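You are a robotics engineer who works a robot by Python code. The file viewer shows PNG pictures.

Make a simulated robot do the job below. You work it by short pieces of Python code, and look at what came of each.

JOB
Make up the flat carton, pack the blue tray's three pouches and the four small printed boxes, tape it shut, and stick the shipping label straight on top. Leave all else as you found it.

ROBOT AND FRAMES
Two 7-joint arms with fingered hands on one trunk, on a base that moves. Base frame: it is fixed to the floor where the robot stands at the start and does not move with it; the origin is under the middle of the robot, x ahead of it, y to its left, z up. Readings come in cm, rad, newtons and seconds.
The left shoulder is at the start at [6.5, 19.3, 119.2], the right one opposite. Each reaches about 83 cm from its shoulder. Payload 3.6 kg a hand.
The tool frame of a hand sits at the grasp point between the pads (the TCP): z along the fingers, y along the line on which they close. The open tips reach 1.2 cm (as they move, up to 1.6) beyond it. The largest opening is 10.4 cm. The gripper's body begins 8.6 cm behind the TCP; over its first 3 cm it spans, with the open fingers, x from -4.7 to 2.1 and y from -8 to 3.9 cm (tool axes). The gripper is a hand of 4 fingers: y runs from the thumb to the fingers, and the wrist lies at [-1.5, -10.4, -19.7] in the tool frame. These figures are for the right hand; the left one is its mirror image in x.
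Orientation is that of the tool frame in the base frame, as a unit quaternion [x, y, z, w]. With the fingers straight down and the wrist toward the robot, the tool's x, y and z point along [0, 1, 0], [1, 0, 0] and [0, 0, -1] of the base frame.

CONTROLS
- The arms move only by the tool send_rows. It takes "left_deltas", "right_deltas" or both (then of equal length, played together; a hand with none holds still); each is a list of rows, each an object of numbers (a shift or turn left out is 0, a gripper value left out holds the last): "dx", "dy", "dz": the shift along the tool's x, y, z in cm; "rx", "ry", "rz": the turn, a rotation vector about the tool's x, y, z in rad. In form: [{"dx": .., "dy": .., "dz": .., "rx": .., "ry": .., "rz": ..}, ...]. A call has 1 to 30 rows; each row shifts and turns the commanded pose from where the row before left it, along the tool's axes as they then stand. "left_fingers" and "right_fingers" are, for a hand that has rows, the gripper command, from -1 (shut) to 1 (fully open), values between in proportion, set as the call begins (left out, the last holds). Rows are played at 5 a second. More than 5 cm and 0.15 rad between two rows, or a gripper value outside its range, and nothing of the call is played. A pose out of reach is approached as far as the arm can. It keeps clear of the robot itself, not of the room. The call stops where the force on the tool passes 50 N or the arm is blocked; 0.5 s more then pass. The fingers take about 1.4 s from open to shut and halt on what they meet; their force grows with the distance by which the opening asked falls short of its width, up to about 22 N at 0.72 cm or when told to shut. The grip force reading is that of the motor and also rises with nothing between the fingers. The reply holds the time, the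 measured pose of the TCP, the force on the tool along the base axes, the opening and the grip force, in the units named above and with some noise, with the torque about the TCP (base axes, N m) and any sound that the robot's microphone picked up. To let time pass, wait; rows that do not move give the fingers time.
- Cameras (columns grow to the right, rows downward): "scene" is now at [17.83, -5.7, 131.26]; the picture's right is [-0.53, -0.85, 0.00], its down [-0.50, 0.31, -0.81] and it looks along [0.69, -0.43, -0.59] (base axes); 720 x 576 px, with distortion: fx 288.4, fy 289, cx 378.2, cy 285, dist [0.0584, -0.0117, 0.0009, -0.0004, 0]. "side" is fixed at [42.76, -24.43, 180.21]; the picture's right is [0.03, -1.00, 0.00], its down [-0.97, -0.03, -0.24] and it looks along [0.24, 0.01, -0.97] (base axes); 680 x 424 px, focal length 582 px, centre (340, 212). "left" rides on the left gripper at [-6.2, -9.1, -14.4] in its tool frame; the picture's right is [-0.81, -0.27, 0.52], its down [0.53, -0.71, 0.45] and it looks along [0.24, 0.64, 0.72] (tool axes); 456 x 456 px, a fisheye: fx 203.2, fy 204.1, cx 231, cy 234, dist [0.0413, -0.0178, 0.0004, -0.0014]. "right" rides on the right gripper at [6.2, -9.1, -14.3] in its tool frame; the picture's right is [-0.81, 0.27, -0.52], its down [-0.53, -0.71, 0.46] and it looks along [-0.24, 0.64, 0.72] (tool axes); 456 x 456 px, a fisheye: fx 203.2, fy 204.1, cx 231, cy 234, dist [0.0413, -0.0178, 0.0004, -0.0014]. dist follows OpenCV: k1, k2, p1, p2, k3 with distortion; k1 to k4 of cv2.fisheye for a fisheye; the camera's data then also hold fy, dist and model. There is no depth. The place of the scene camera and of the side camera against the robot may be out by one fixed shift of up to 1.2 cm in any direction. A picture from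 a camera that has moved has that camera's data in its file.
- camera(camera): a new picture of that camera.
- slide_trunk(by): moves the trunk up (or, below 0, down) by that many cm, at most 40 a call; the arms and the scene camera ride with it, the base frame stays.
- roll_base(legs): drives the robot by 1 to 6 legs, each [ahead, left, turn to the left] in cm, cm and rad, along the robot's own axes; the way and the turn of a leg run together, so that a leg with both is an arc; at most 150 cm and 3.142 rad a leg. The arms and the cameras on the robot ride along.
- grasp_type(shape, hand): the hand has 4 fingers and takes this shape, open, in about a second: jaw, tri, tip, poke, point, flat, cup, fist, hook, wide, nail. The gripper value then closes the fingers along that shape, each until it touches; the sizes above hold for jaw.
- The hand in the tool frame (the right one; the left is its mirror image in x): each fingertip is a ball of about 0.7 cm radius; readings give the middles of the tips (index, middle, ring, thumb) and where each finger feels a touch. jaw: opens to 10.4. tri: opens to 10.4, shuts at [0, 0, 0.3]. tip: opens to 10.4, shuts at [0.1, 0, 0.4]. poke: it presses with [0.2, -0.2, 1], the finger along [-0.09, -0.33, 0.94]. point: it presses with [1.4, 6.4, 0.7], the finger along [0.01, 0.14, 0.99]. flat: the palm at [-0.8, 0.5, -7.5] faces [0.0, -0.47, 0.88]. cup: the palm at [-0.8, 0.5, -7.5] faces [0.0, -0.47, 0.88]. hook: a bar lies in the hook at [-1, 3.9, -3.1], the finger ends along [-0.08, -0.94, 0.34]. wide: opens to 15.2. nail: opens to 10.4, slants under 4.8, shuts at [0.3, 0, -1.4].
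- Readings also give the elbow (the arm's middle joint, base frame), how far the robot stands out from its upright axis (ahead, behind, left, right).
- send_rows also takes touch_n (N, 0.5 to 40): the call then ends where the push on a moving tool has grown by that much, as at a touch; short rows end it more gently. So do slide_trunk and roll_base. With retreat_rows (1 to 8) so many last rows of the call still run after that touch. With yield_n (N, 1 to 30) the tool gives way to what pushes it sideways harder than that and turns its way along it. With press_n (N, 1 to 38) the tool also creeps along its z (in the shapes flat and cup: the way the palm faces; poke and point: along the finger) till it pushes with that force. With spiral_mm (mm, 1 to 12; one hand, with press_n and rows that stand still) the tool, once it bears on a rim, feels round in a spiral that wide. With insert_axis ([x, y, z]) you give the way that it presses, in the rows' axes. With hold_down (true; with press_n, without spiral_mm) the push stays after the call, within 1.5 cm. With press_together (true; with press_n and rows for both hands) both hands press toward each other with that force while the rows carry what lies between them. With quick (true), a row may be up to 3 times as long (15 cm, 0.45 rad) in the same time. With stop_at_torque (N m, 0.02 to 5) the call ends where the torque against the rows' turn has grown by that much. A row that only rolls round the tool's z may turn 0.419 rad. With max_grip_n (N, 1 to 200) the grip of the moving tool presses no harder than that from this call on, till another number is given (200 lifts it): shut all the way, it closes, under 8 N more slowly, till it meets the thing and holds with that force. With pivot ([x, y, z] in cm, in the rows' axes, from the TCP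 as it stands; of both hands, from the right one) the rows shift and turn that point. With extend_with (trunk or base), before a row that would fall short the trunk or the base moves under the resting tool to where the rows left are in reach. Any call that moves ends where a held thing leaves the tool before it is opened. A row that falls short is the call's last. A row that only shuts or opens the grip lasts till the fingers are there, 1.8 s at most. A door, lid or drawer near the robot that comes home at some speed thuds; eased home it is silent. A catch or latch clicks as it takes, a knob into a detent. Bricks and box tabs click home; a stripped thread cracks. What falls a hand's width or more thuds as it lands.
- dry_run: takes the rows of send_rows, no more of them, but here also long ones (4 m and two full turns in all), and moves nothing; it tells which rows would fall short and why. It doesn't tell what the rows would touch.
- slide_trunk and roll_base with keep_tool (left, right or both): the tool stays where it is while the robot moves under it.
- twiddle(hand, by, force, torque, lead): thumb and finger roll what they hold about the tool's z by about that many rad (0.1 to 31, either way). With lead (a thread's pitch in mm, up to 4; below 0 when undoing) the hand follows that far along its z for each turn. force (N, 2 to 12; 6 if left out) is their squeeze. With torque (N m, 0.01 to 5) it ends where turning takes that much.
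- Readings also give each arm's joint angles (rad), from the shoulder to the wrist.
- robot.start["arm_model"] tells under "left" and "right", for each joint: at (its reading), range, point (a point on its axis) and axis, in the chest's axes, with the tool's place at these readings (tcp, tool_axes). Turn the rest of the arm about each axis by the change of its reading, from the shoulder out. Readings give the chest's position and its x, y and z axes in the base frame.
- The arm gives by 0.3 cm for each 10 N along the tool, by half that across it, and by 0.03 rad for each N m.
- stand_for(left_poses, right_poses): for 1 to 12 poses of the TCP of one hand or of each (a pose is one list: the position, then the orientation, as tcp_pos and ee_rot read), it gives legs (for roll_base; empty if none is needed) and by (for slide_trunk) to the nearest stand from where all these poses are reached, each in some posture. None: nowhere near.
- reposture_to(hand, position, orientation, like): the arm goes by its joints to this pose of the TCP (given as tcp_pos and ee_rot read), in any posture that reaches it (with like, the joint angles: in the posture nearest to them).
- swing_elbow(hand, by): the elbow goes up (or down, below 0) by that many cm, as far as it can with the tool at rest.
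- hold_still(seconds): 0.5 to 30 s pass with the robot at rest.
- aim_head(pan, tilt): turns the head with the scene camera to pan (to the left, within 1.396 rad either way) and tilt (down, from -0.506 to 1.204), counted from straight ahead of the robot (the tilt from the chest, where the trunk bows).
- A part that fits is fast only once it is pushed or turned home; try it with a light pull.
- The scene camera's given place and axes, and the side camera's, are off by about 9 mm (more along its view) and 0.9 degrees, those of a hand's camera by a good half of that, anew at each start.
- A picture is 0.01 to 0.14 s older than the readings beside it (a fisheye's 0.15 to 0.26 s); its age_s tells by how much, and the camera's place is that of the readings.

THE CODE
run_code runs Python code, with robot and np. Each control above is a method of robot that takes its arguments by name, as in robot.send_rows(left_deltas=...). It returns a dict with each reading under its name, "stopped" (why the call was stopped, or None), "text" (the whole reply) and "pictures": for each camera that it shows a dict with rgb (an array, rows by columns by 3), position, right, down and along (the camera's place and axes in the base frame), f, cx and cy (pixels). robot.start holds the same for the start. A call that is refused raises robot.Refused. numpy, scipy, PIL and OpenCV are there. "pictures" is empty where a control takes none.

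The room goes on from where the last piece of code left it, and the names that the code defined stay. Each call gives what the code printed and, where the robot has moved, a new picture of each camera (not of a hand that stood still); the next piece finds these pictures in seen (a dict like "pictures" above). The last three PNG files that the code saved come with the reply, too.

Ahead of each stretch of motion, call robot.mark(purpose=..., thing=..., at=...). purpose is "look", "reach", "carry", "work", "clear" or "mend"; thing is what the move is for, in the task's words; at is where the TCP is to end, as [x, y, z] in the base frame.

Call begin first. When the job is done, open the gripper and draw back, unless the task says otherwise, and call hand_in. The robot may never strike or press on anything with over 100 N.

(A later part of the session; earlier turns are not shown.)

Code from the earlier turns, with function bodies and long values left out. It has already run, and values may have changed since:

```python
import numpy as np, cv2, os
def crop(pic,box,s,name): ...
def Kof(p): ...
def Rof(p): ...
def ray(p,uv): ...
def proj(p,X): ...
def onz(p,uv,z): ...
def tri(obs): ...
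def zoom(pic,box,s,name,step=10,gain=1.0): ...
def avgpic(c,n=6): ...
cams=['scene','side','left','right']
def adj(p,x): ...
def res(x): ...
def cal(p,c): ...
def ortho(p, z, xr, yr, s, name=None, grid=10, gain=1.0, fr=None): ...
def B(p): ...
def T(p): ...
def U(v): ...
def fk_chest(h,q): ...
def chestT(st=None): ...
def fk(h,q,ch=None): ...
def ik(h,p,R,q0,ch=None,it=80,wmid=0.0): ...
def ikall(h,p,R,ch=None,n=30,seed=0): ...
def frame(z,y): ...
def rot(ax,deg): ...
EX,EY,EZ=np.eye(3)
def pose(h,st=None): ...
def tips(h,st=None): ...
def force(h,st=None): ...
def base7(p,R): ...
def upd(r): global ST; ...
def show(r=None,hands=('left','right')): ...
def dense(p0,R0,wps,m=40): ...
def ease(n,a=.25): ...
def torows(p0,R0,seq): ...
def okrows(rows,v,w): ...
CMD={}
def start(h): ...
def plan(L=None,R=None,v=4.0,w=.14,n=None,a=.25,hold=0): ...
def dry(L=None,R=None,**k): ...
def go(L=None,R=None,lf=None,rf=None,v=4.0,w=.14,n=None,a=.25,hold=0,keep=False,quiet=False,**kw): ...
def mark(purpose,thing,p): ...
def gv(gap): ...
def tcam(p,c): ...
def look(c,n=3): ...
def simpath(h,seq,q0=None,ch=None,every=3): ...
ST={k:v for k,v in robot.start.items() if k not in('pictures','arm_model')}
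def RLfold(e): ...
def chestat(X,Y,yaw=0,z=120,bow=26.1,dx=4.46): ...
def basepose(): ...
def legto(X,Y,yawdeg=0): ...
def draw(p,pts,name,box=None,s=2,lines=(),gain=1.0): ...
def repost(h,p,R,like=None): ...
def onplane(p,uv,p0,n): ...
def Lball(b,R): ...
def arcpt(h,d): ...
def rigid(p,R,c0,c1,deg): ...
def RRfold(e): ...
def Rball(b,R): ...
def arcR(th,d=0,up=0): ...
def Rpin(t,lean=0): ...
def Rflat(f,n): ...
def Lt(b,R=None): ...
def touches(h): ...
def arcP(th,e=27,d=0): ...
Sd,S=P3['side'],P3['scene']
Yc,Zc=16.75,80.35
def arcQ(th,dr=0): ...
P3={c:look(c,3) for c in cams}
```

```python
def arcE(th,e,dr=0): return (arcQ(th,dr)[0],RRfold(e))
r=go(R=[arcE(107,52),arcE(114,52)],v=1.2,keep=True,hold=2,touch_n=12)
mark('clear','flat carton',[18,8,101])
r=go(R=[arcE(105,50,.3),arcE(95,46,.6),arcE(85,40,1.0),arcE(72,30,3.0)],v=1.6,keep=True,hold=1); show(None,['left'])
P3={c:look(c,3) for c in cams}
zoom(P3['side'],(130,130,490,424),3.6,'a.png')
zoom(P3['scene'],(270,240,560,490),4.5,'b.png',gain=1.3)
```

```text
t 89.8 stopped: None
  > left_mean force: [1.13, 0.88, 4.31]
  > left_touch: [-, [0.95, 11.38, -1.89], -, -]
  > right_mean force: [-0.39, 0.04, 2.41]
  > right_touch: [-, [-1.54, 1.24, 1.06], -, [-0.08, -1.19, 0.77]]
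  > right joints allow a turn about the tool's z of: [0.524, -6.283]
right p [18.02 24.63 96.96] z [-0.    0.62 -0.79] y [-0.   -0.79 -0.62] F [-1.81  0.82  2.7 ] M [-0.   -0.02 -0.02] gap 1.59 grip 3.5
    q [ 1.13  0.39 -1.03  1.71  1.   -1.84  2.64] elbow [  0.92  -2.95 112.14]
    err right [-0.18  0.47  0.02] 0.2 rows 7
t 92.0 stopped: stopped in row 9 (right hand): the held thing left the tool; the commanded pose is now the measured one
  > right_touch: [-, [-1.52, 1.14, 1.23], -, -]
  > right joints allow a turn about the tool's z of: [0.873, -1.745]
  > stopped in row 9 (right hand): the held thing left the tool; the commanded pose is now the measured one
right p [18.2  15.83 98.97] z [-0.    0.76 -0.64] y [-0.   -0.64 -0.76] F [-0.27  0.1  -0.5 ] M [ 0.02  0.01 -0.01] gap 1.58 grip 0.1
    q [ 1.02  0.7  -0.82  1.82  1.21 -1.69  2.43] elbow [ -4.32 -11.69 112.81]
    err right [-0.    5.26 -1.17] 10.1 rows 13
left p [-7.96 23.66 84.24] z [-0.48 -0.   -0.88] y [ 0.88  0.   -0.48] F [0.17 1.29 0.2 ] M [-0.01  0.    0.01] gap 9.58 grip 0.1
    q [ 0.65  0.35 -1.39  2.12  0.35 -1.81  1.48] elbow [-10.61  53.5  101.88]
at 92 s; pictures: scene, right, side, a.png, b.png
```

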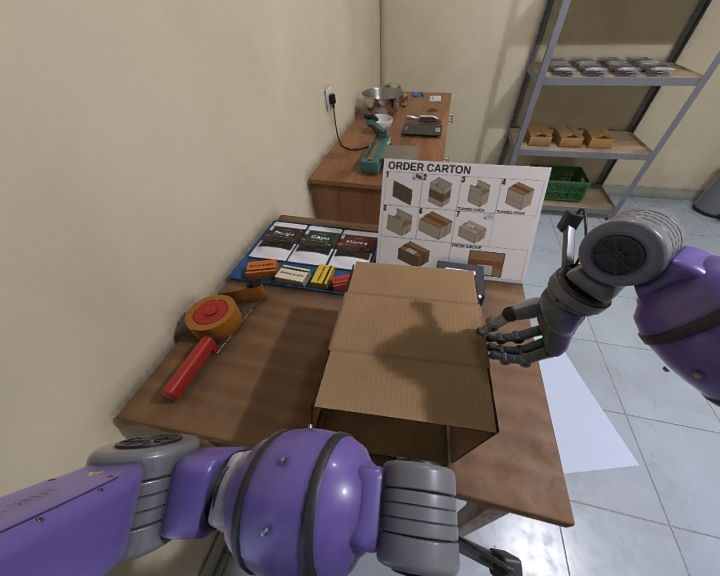

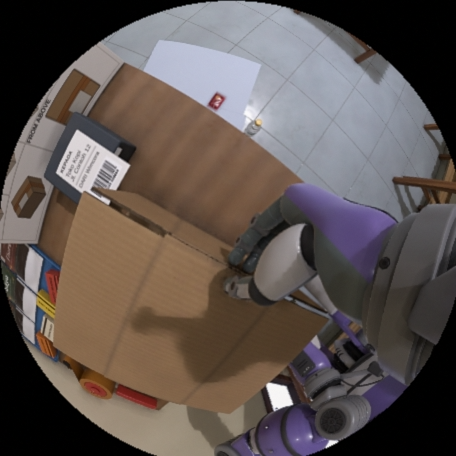

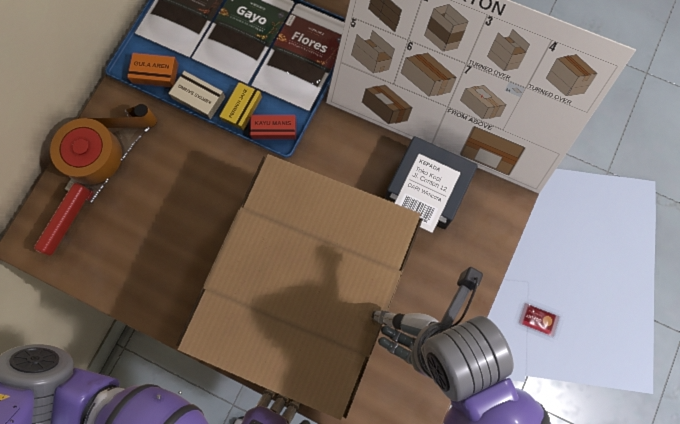

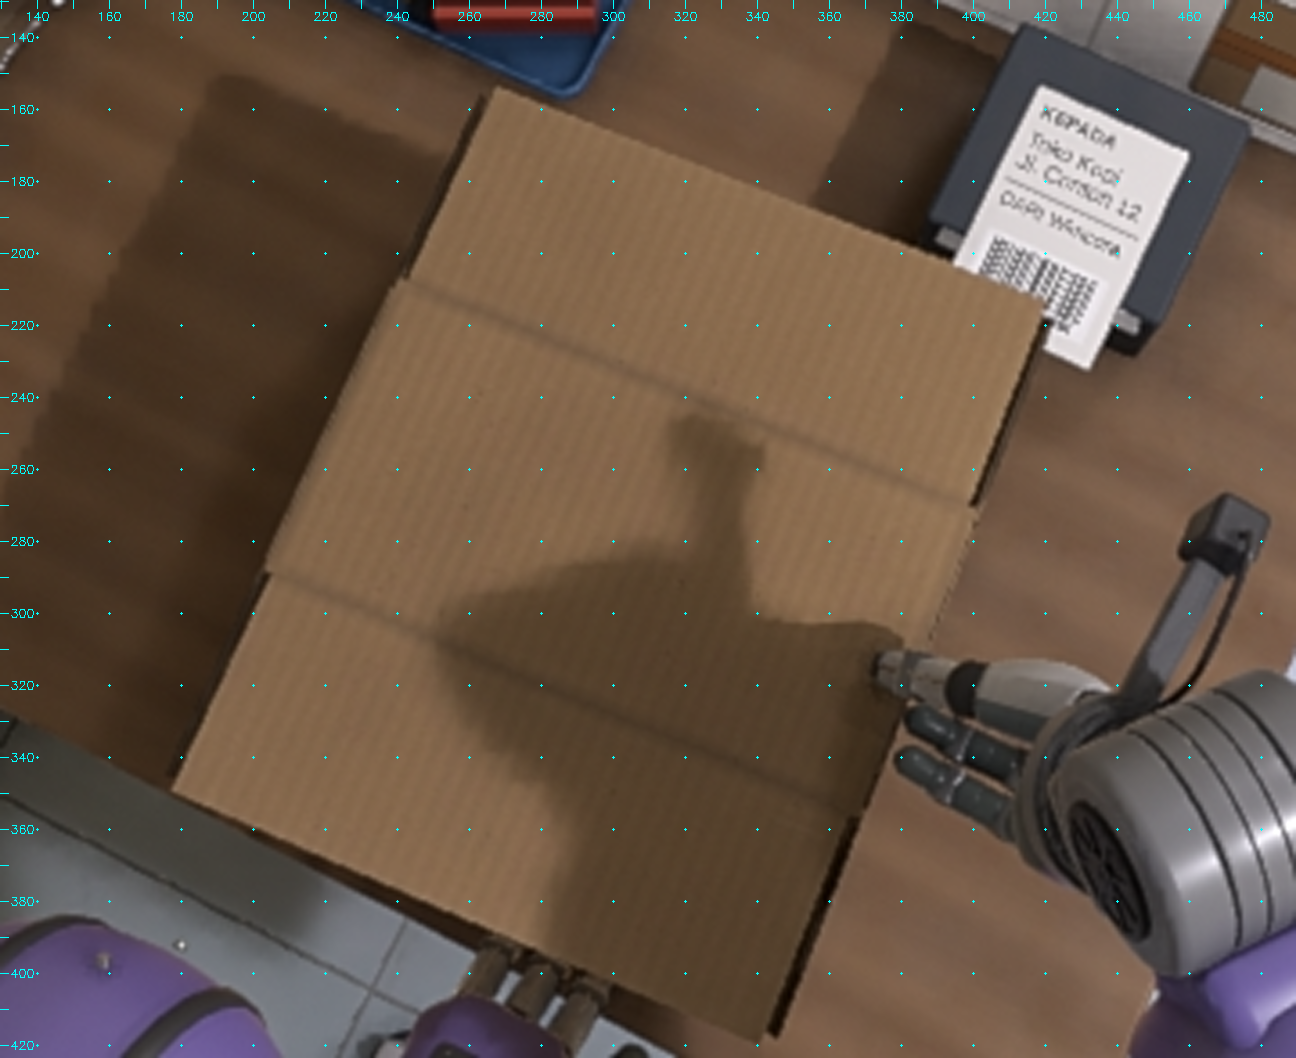

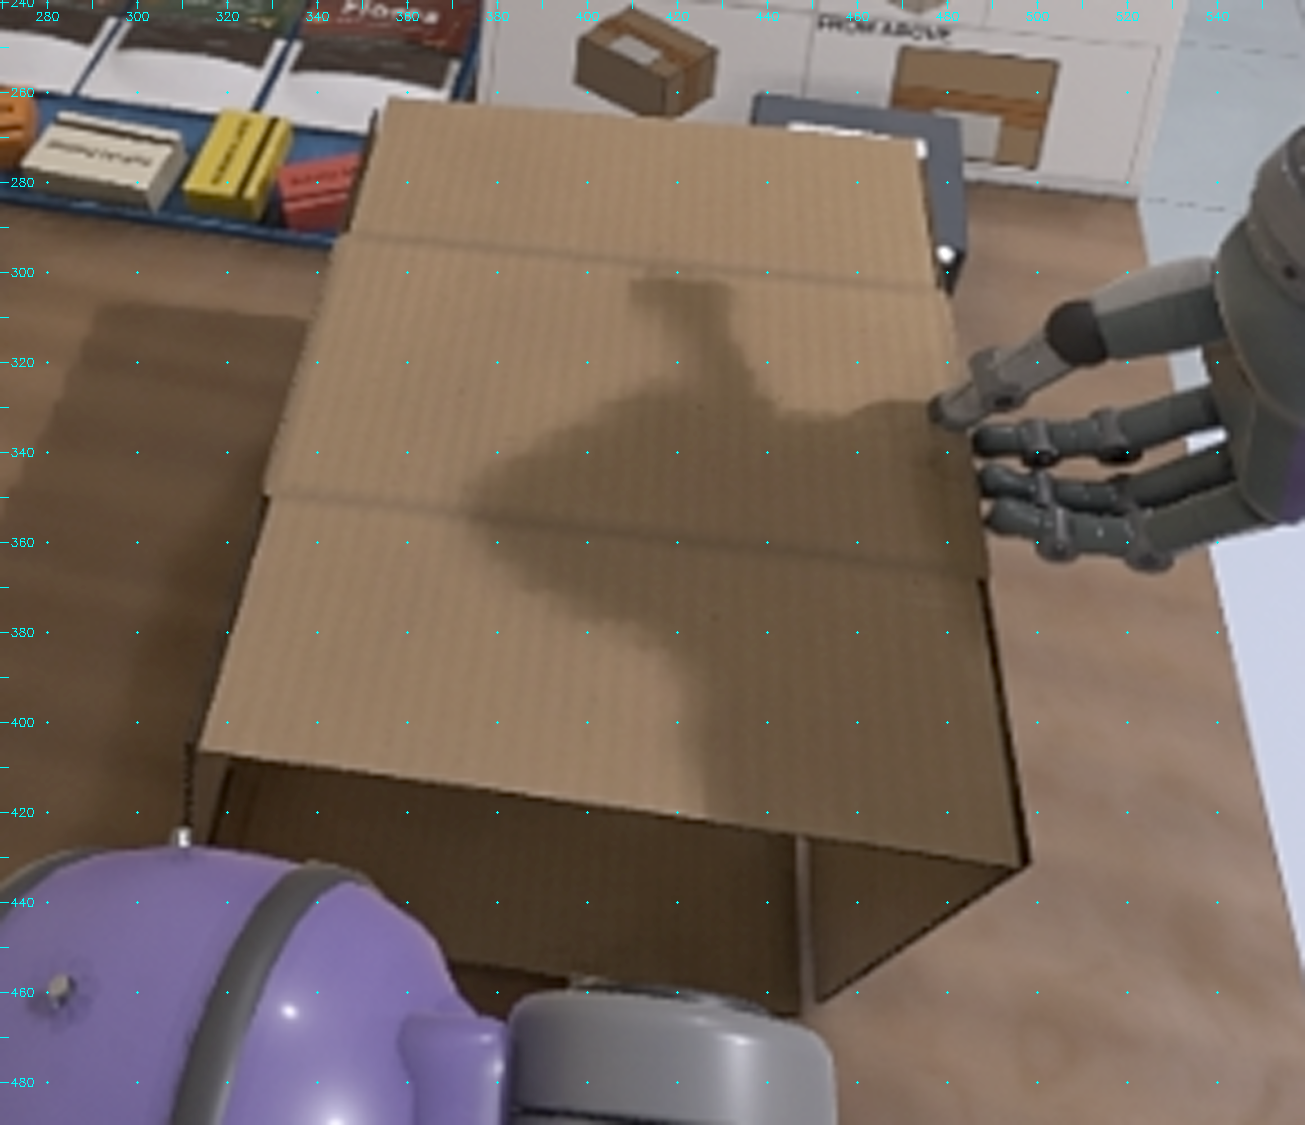

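```python
Sd,S=P3['side'],P3['scene']
for nm,a,b in [('top NL',(178,349),(313.5,406)),('top FL',(267.5,153.5),(355.5,261.5)),('top FR',(419,214),(473,271)),('top NR',(342,417.5),(496,432)),('crease NL',(203.5,288.5),(328.3,349.3)),('crease FL',(240,207),(344.5,291.7)),('crease FR',(401.5,271.5),(481,305)),('crease NR',(368.5,356),(489,368.3))]:
    print(nm,*tri([(Sd,a),(S,b)]))
print('bottom NR',onz(S,(447.5,465),80.3),onz(S,(451,462.5),80.5), 'bottom near edge',onz(S,(380,454.5),80.3))
print(tips('left')[1])
Lf=P3['left']; zoom(Lf,(0,0,456,456),2.6,'a.png',gain=1.5)
```

```text
top NL [ 2.02 40.11 98.27] [0.21, 0.21]
top FL [32.69 42.31 98.28] [0.16, 0.16]
top FR [34.02 18.03 98.77] [0.09, 0.09]
top NR [ 3.96 15.7  97.69] [0.06, 0.06]
crease NL [10.84 40.97 98.48] [0.19, 0.19]
crease FL [23.57 42.04 98.43] [0.19, 0.19]
crease FR [25.35 16.77 98.45] [0.05, 0.05]
crease NR [12.81 16.02 98.17] [0.12, 0.12]
bottom NR [ 3.58 19.23 80.3 ] [ 4.03 18.67 80.5 ] bottom near edge [ 2.69 31.03 80.3 ]
[ 1.99 24.66 80.64]
at 92 s; pictures: a.png
```

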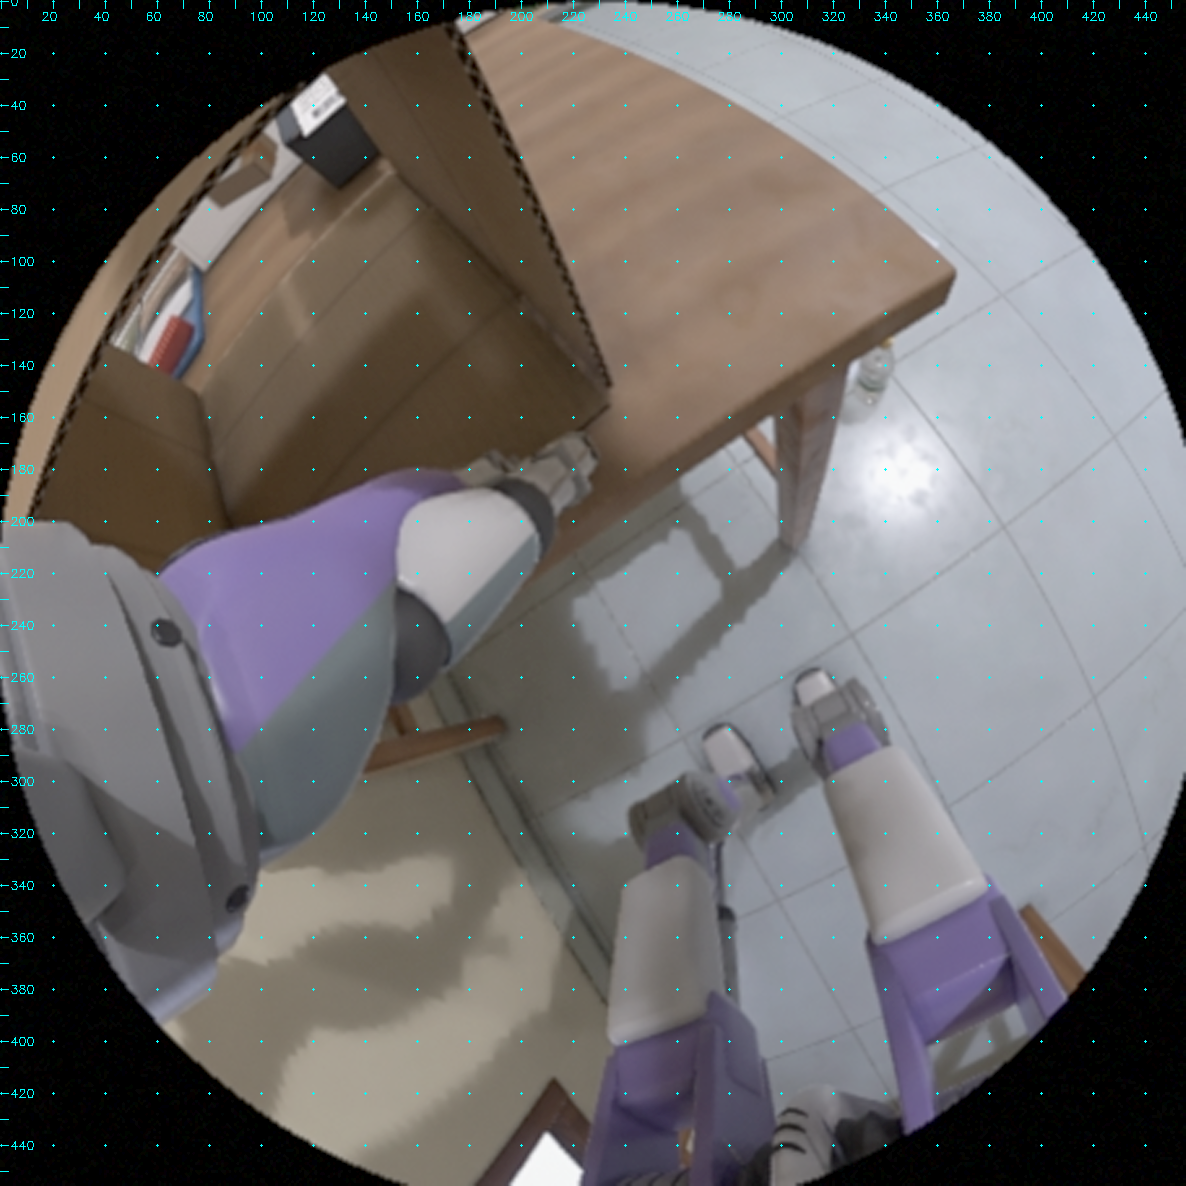

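```python
CMD.clear()
mark('clear','flat carton (lip)',[-6,48,92])
pl,Rl=pose('left')
Yc=19.95
def arcY(th,e,dr=0):
    p,R=arcE(th,e,dr); p=p.copy(); p[0]=18.2-(p[1]-16.4)*np.tan(np.radians(4.2)); return p,rot(EZ,3)@R
wl=[(pl+[-1.5,0,1.5],Rl),(pl+[-2,14,5],rot(EZ,-20)@Rl),(pl+[2,27,8],rot(EZ,-35)@Rl)]
wr=[arcY(79,42,.3)]
dry(L=wl,R=wr)
r=go(L=wl,R=wr,keep=True); print(tips('left'))
mark('work','flat carton (set the creases)',arcY(123,53)[0])
wr=[arcY(85,45,-.05),arcY(95,49,-.15),arcY(105,52,-.2),arcY(115,53,-.2),arcY(123,53,-.2)]
dry(R=wr)
r=go(R=wr,v=1.4,keep=True,hold=1,touch_n=12); print(tips('right'))
Sd=look('side'); S=look('scene')
```

```text
12 rows: left hand would fall short: row 7, 8, 9, 10 (row 7: joint 4 at its end (1 is at the shoulder); short by 2.1 cm and 0.035 rad; another posture of the arm reaches the last pose; with extend_with the robot looks for a place from which the rows are in reach)
left fingertips at the last pose, as now bent (base frame): [[45.3, 2.7, 89.8], [47.2, 3.5, 88.6], [49.2, 4.9, 89.7], [41.6, 3.3, 93.7]]
right fingertips at the last pose, as now bent (base frame): [[49.2, -30.1, 96.9], [47.6, -29.6, 96.8], [46.1, -29.2, 97.2], [49.4, -28.2, 99.1]]
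t 93.9 stopped: None
  > left hand out of reach, approached as far as the arm can: row 7 (row 7: joint 4 at its end (1 is at the shoulder); short by 2.8 cm and 0.052 rad)
  > right_touch: [-, [-1.17, 1.05, 0.97], -, -]
  > left joints allow a turn about the tool's z of: [4.363, -0.349]
  > right joints allow a turn about the tool's z of: [0.873, -1.745]
left p [-10.06  36.46  89.07] z [-0.46  0.15 -0.88] y [ 0.83 -0.28 -0.48] F [0.79 0.92 0.7 ] M [0.01 0.03 0.  ] gap 9.58 grip 0.0
    q [ 0.71  0.83 -1.36  2.51  0.51 -1.68  1.17] elbow [-12.63  66.57 109.28]
right p [18.   16.3  98.54] z [-0.02  0.75 -0.66] y [ 0.02 -0.66 -0.75] F [ 0.08 -0.41  0.1 ] M [ 0.   -0.01  0.03] gap 1.55 grip 0.0
    q [ 1.02  0.68 -0.85  1.81  1.19 -1.7   2.42] elbow [ -3.86 -10.84 112.83]
    err left [ -4.1  -14.2   -3.17] 16.2 rows 12
    err right [-0.17 -0.44  0.36] 1.7 rows 12
[[-1.37 32.22 86.58]
 [-0.03 34.21 85.58]
 [ 0.14 36.51 86.44]
 [-4.55 30.26 90.49]]
5 rows: every row is in reach
right fingertips at the last pose, as now bent (base frame): [[53.8, -18.6, 94.8], [52.3, -17.9, 94.8], [50.7, -17.5, 95.1], [54.2, -16.3, 96.7]]
t 98.7 stopped: stopped in row 9 (right hand): the force on the tool changed by as much as was asked; the commanded pose now lies on the row's line, as far along as the tool got
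  > right_touch: [[0.68, 0.95, 0.73], [-1.05, 1.0, 0.75], -, [-0.19, -1.12, 0.63]]
  > right joints allow a turn about the tool's z of: [0.524, -6.283]
  > stopped in row 9 (right hand): the force on the tool changed by as much as was asked; the commanded pose now lies on the row's line, as far along as the tool got
right p [17.62 25.54 98.35] z [-0.01  0.63 -0.78] y [ 0.03 -0.78 -0.63] F [-0.5  -0.34  5.  ] M [ 0.01 -0.   -0.02] gap 1.41 grip 0.1
    q [ 1.14  0.38 -1.01  1.74  1.   -1.87  2.64] elbow [  1.44  -2.23 112.3 ]
    err right [ 0.4  -4.14  2.88] 2.4 rows 13
[[18.27 24.53 97.12]
 [16.54 24.57 97.  ]
 [14.96 24.39 97.47]
 [17.45 26.88 99.1 ]]
at 99 s; pictures: scene, right, left, side
```

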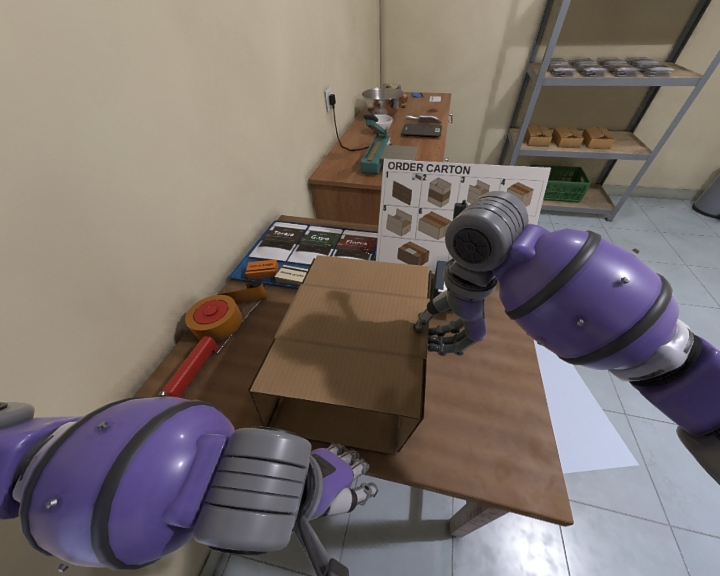

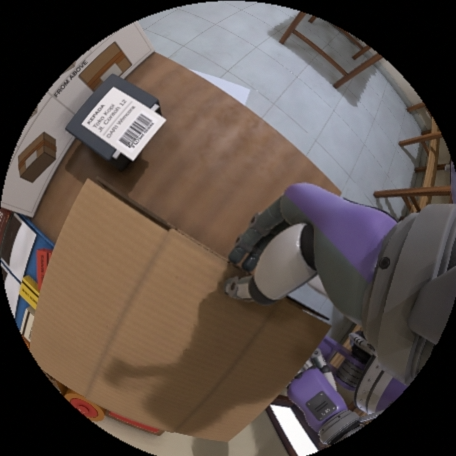

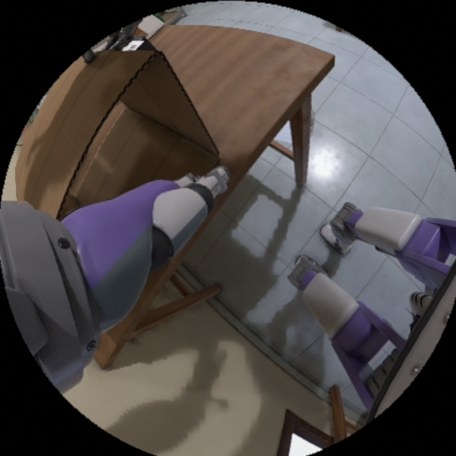

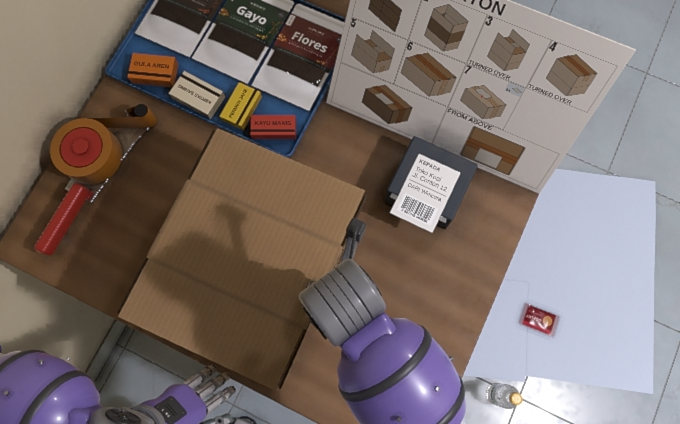

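```python
src=open('lib.py').read().replace("        if r['stopped']: break\n","        if 'out of reach' in r['text'] and not r['stopped']: r['stopped']='out of reach'\n        if r['stopped']: break\n").replace("def dry(L=None,R=None,**k):","def dry(L=None,R=None,quiet=False,**k):").replace("print(n,'rows:',r['text']); return r","ok='every row is in reach' in r['text']\n    if not quiet or not ok: print(n,'rows:',r['text'].split('\\n')[0] if ok else r['text'])\n    return ok")
open('lib.py','w').write(src); _ST=ST; exec(src); ST=_ST
zoom(S,(240,240,480,470),5,'a.png',gain=1.3)
for nm,a,b in [('top NL',(119,318),(251,391)),('top FL',(216.5,129),(316,257)),('top NR',(280,386),(420.5,417))]:
    print(nm,*tri([(Sd,a),(S,b)]))
print('bottom NR',onz(S,(398,451.5),80.3))
```

```text
top NL [ 2.08 49.36 98.82] [0.14, 0.14]
top FL [32.85 51.25 97.92] [0.18, 0.18]
top NR [ 3.85 25.26 97.05] [0.18, 0.18]
bottom NR [ 3.71 27.86 80.3 ]
at 99 s; pictures: a.png
```

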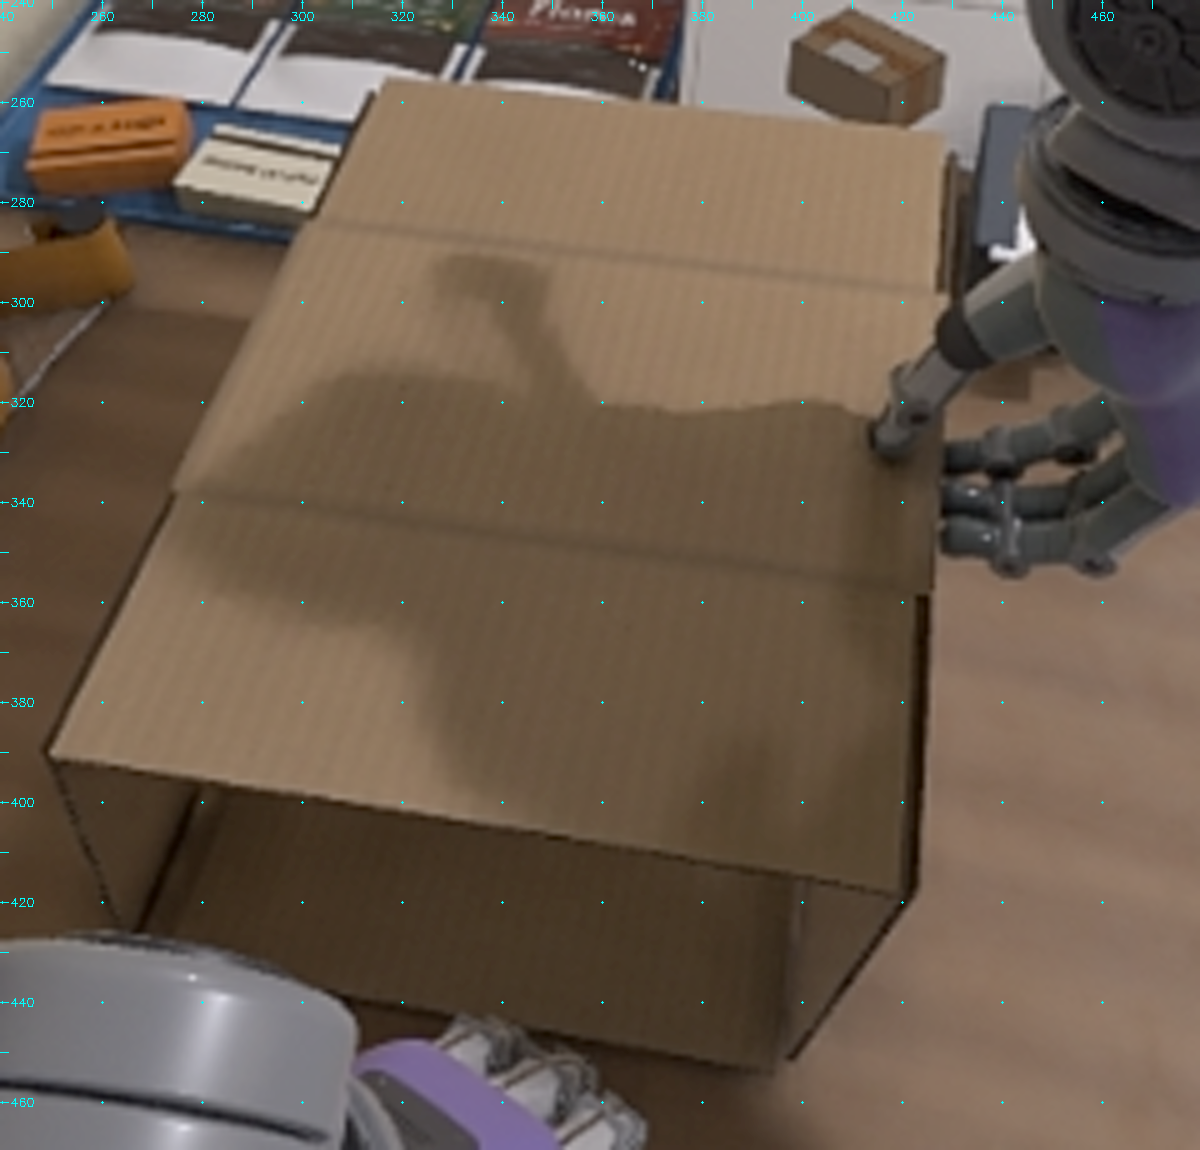

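```python
CMD.clear()
p0,R0=pose('right')
def arcZ(th,rad=18.12,e=51):
    t=np.radians(th); Y=28.7-rad*np.cos(t)
    return (np.array([p0[0]-(Y-p0[1])*.06,Y,80.35+rad*np.sin(t)]),rot(EZ,2)@RRfold(e))
wr=[arcZ(t) for t in (83,90,97,104)]
if dry(R=wr+[arcZ(123)],quiet=True):
    r=go(R=wr,v=1.3,keep=True,hold=2,touch_n=12)
    S=look('scene'); print('foot',onz(S,(398,451.5),80.3)); zoom(S,(200,240,480,470),4,'a.png',gain=1.3)
```

```text
t 102.6 stopped: None
  > left_mean force: [-0.25, 0.13, -0.06]
  > right_mean force: [0.09, -0.11, 3.0]
  > right_touch: [-, [-1.27, 1.05, 1.07], -, [-0.07, -0.91, 0.82]]
  > right joints allow a turn about the tool's z of: [0.524, -6.283]
right p [17.34 33.3  97.85] z [-0.02  0.63 -0.78] y [ 0.03 -0.78 -0.63] F [0.5  0.12 2.8 ] M [-0.01  0.04  0.03] gap 1.31 grip 0.0
    q [ 1.23  0.19 -1.15  1.58  1.02 -1.8   2.74] elbow [  3.32   3.52 113.78]
    err right [ 0.17  0.21 -0.08] 0.2 rows 9
foot [ 3.72 27.86 80.3 ]
at 103 s; pictures: scene, right, side, a.png
```

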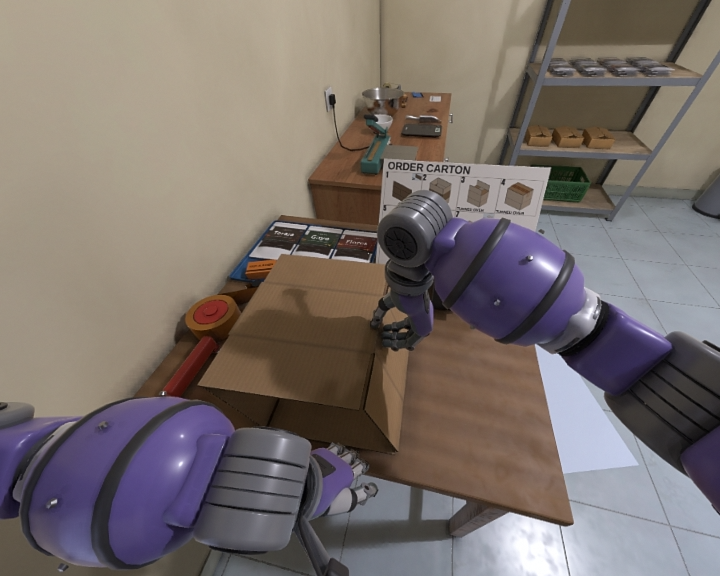

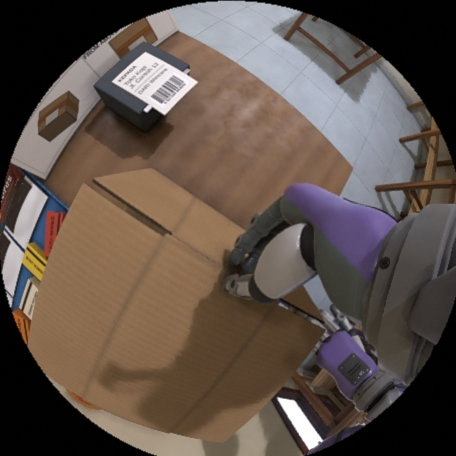

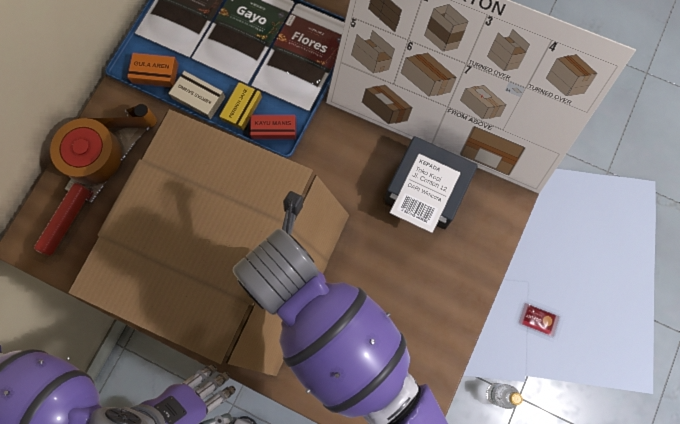

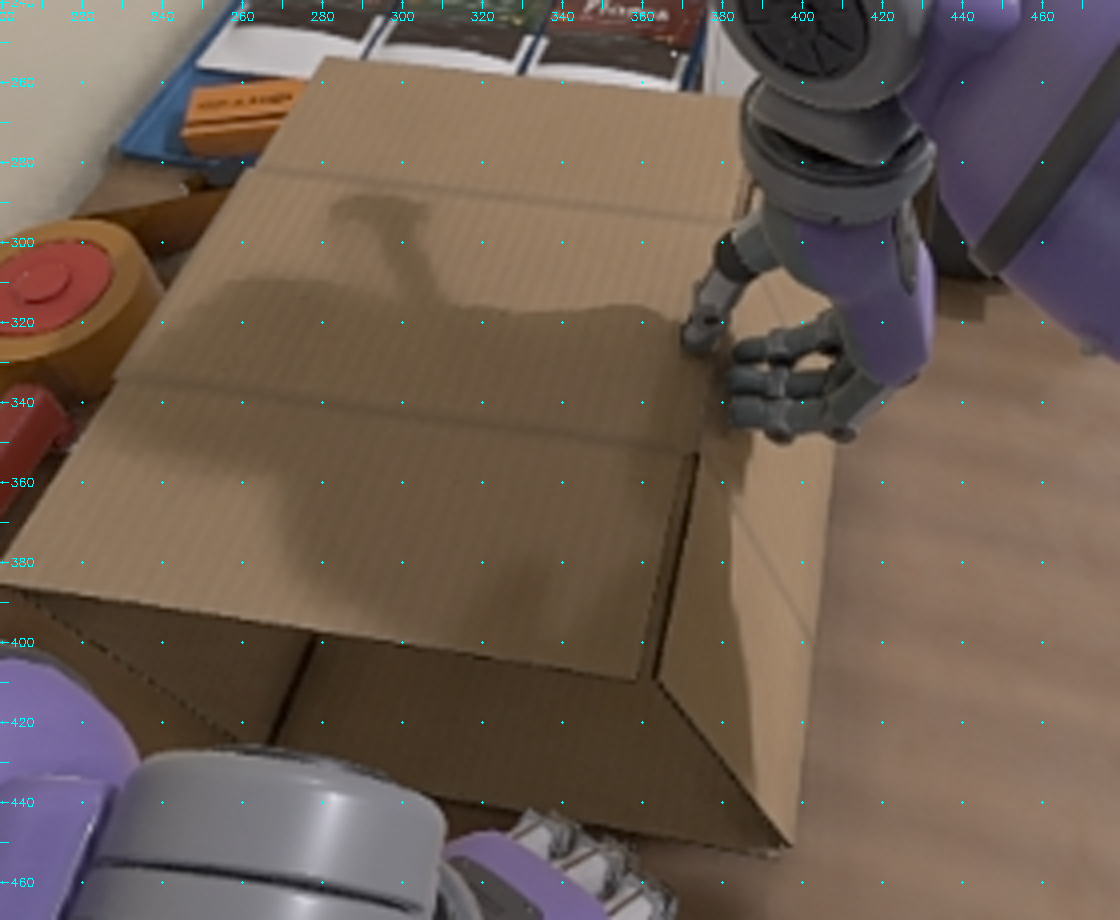

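```python
wr=[arcZ(t,18.05) for t in (110,117,123.5)]
if dry(R=wr,quiet=True):
    r=go(R=wr,v=1.5,keep=True,hold=1,touch_n=12)
    S=look('scene',1); Sd=look('side',1); zoom(S,(150,240,480,470),3.5,'a.png',gain=1.3)
    if not r['stopped']:
        mark('clear','carton',[17,22,102])
        wr=[arcZ(t,rd,e) for t,rd,e in ((115,18.1,51),(105,18.15,51),(96,18.25,50),(89,18.8,46))]+[([17.5,24.5,101],RRfold(35))]
        r=go(R=wr,v=2,rf=gv(1.45))
        P3={c:look(c,3) for c in cams}; S,Sd=P3['scene'],P3['side']
        zoom(S,(200,240,480,470),4.5,'b.png',gain=1.3); zoom(Sd,(80,100,400,400),4,'c.png')
```

```text
t 105.6 stopped: None
  > right_touch: [-, [-0.8, 1.19, 1.19], -, -]
  > right joints allow a turn about the tool's z of: [0.698, -6.283]
right p [16.84 38.6  95.27] z [-0.02  0.63 -0.78] y [ 0.03 -0.78 -0.63] F [ 0.2  -0.68  1.1 ] M [-0.01  0.02 -0.04] gap 1.48 grip 0.1
    q [ 1.23  0.04 -1.22  1.41  0.97 -1.73  2.75] elbow [  3.54   8.21 113.5 ]
    err right [ 0.   -0.06 -0.13] 0.3 rows 7
t 108.1 stopped: None
  > right joints allow a turn about the tool's z of: [0.698, -6.283]
right p [ 17.4   24.69 100.94] z [-0.    0.82 -0.58] y [-0.   -0.58 -0.82] F [-0.35  0.28  0.4 ] M [ 0.01 -0.   -0.01] gap 1.43 grip 0.1
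    q [ 1.09  0.55 -0.92  1.82  1.21 -1.65  2.6 ] elbow [ -1.1   -7.51 112.64]
    err right [-0.1   0.19 -0.06] 0.4 rows 11
at 109 s; pictures: scene, right, side, a.png, b.png, c.png
```

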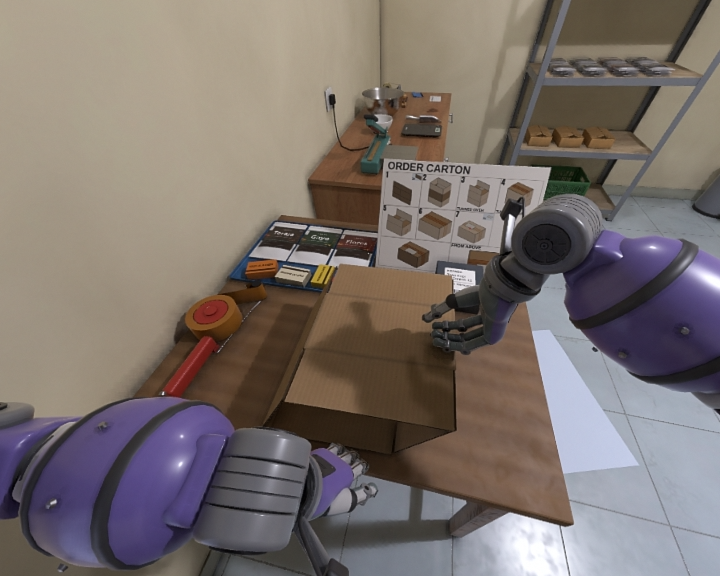

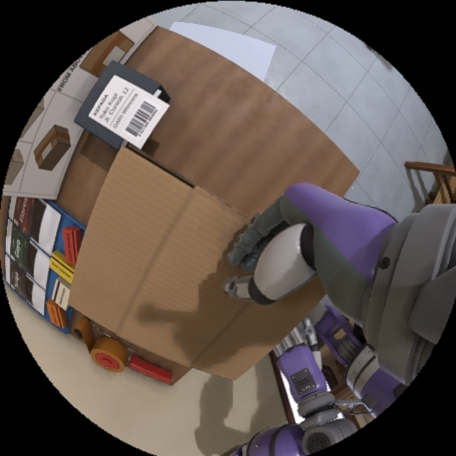

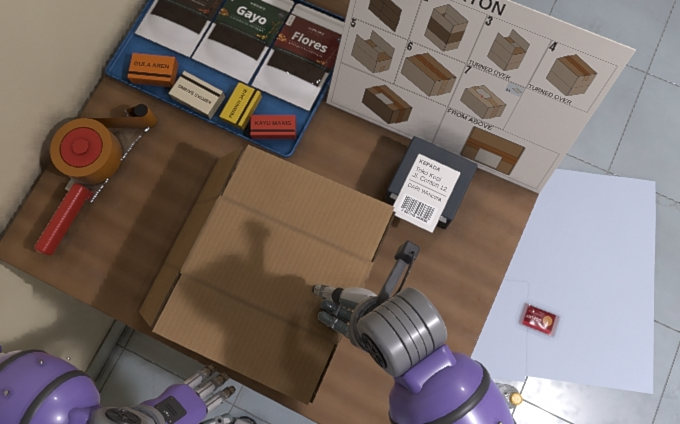

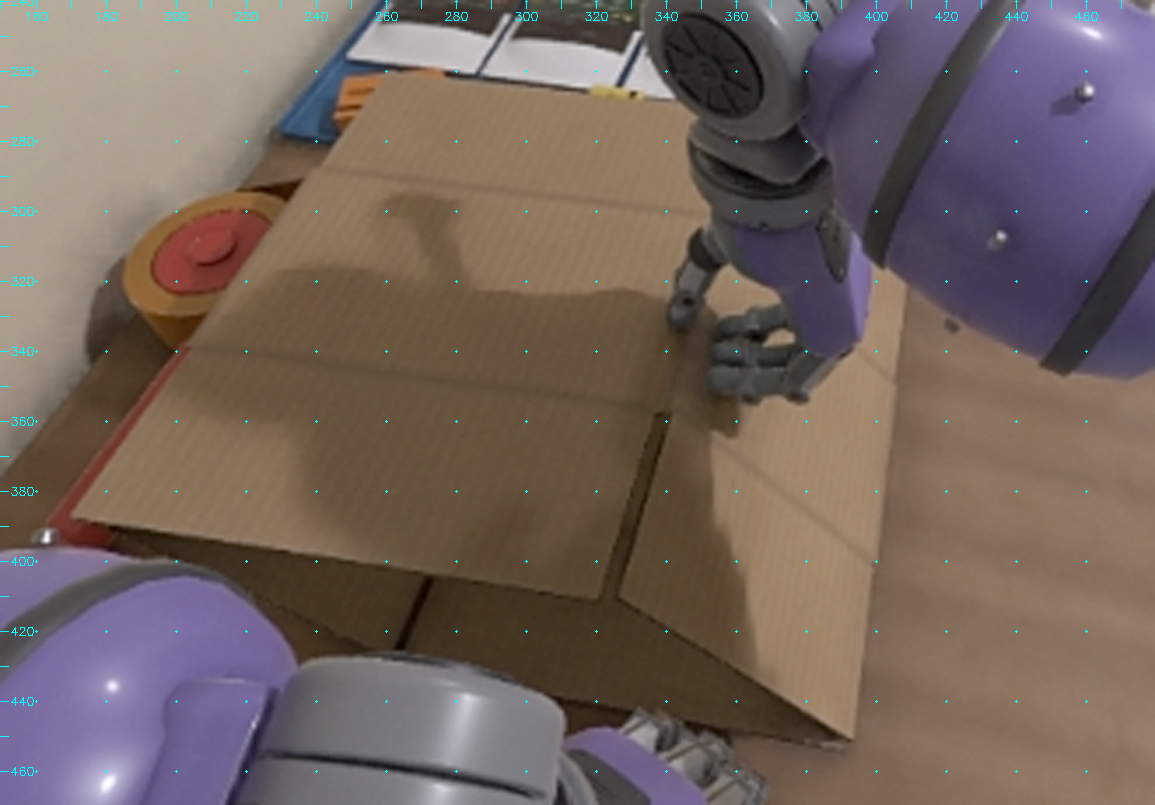

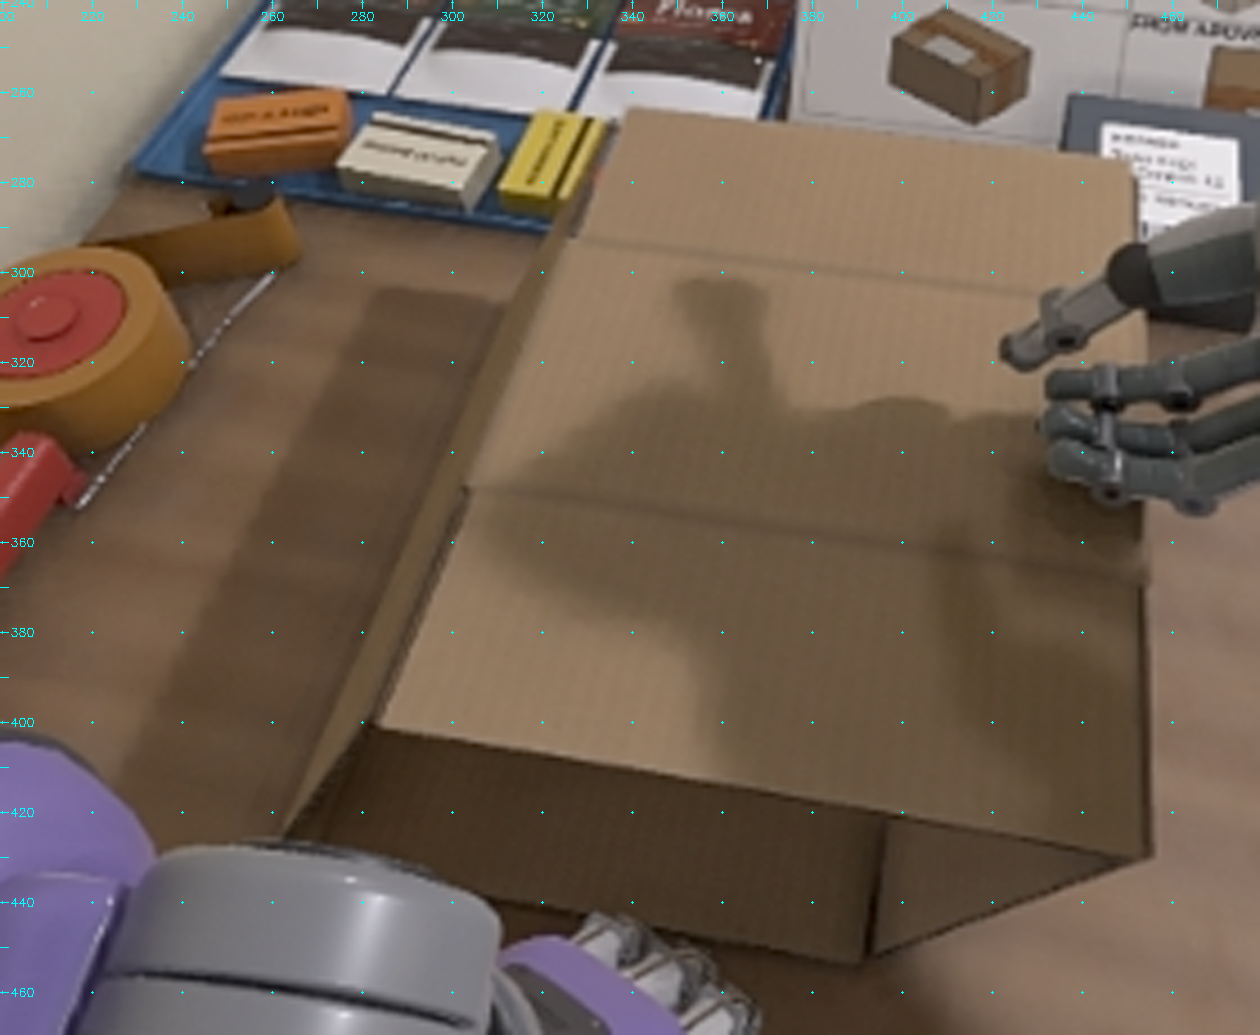

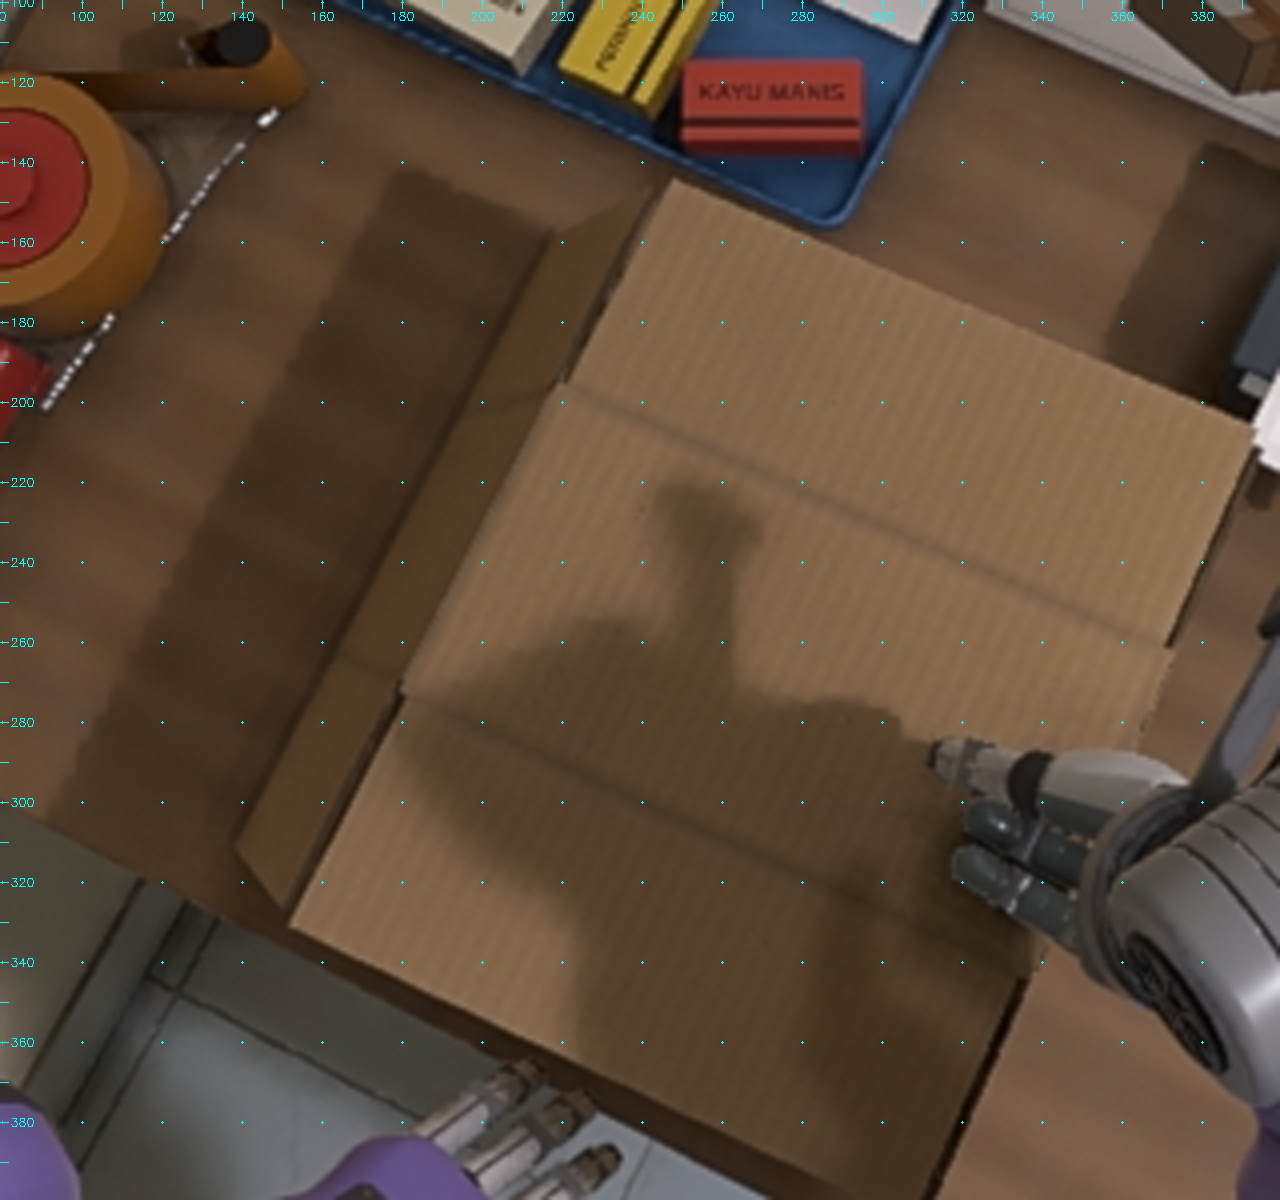

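```python
for nm,a,b in [('top NL',(152,331),(282.5,401)),('top FL',(247.5,144.5),(339,263.5)),('top FR',(393.5,206),(451,275)),('crease NR',(337,343.5),(454.5,369.5))]:
    print(nm,*tri([(Sd,a),(S,b)]))
print('foot',onz(S,(392,453),80.3),onz(Sd,(138.5,311.5),80.4),onz(Sd,(217.5,157),80.4))
ftl=np.array(ST['left_fingertips'][1]); print(ftl)
e=np.radians(62); RLp=rot(EZ,-10)@Rflat([np.cos(e),0,-np.sin(e)],[-1,0,0])
wl=[Lt([3,41,84]),Lt([5.0,45,81.6])]
wr=[([17.8,19,101],RRfold(35)),([17.8,18.6,96.5],RRfold(30))]
dry(L=wl,R=wr)
```

```text
top NL [ 2.35 45.11 96.74] [0.27, 0.27]
top FL [33.04 46.18 96.75] [0.16, 0.16]
top FR [34.01 21.93 96.9 ] [0.1, 0.1]
crease NR [12.44 20.7  96.48] [0.14, 0.14]
foot [ 3.28 28.88 80.3 ] [ 2.59 53.62 80.4 ] [32.86 55.06 80.4 ]
[ 1.04 10.64 -1.88]
4 rows: every row is in reach
at 109 s; pictures: scene, side
```

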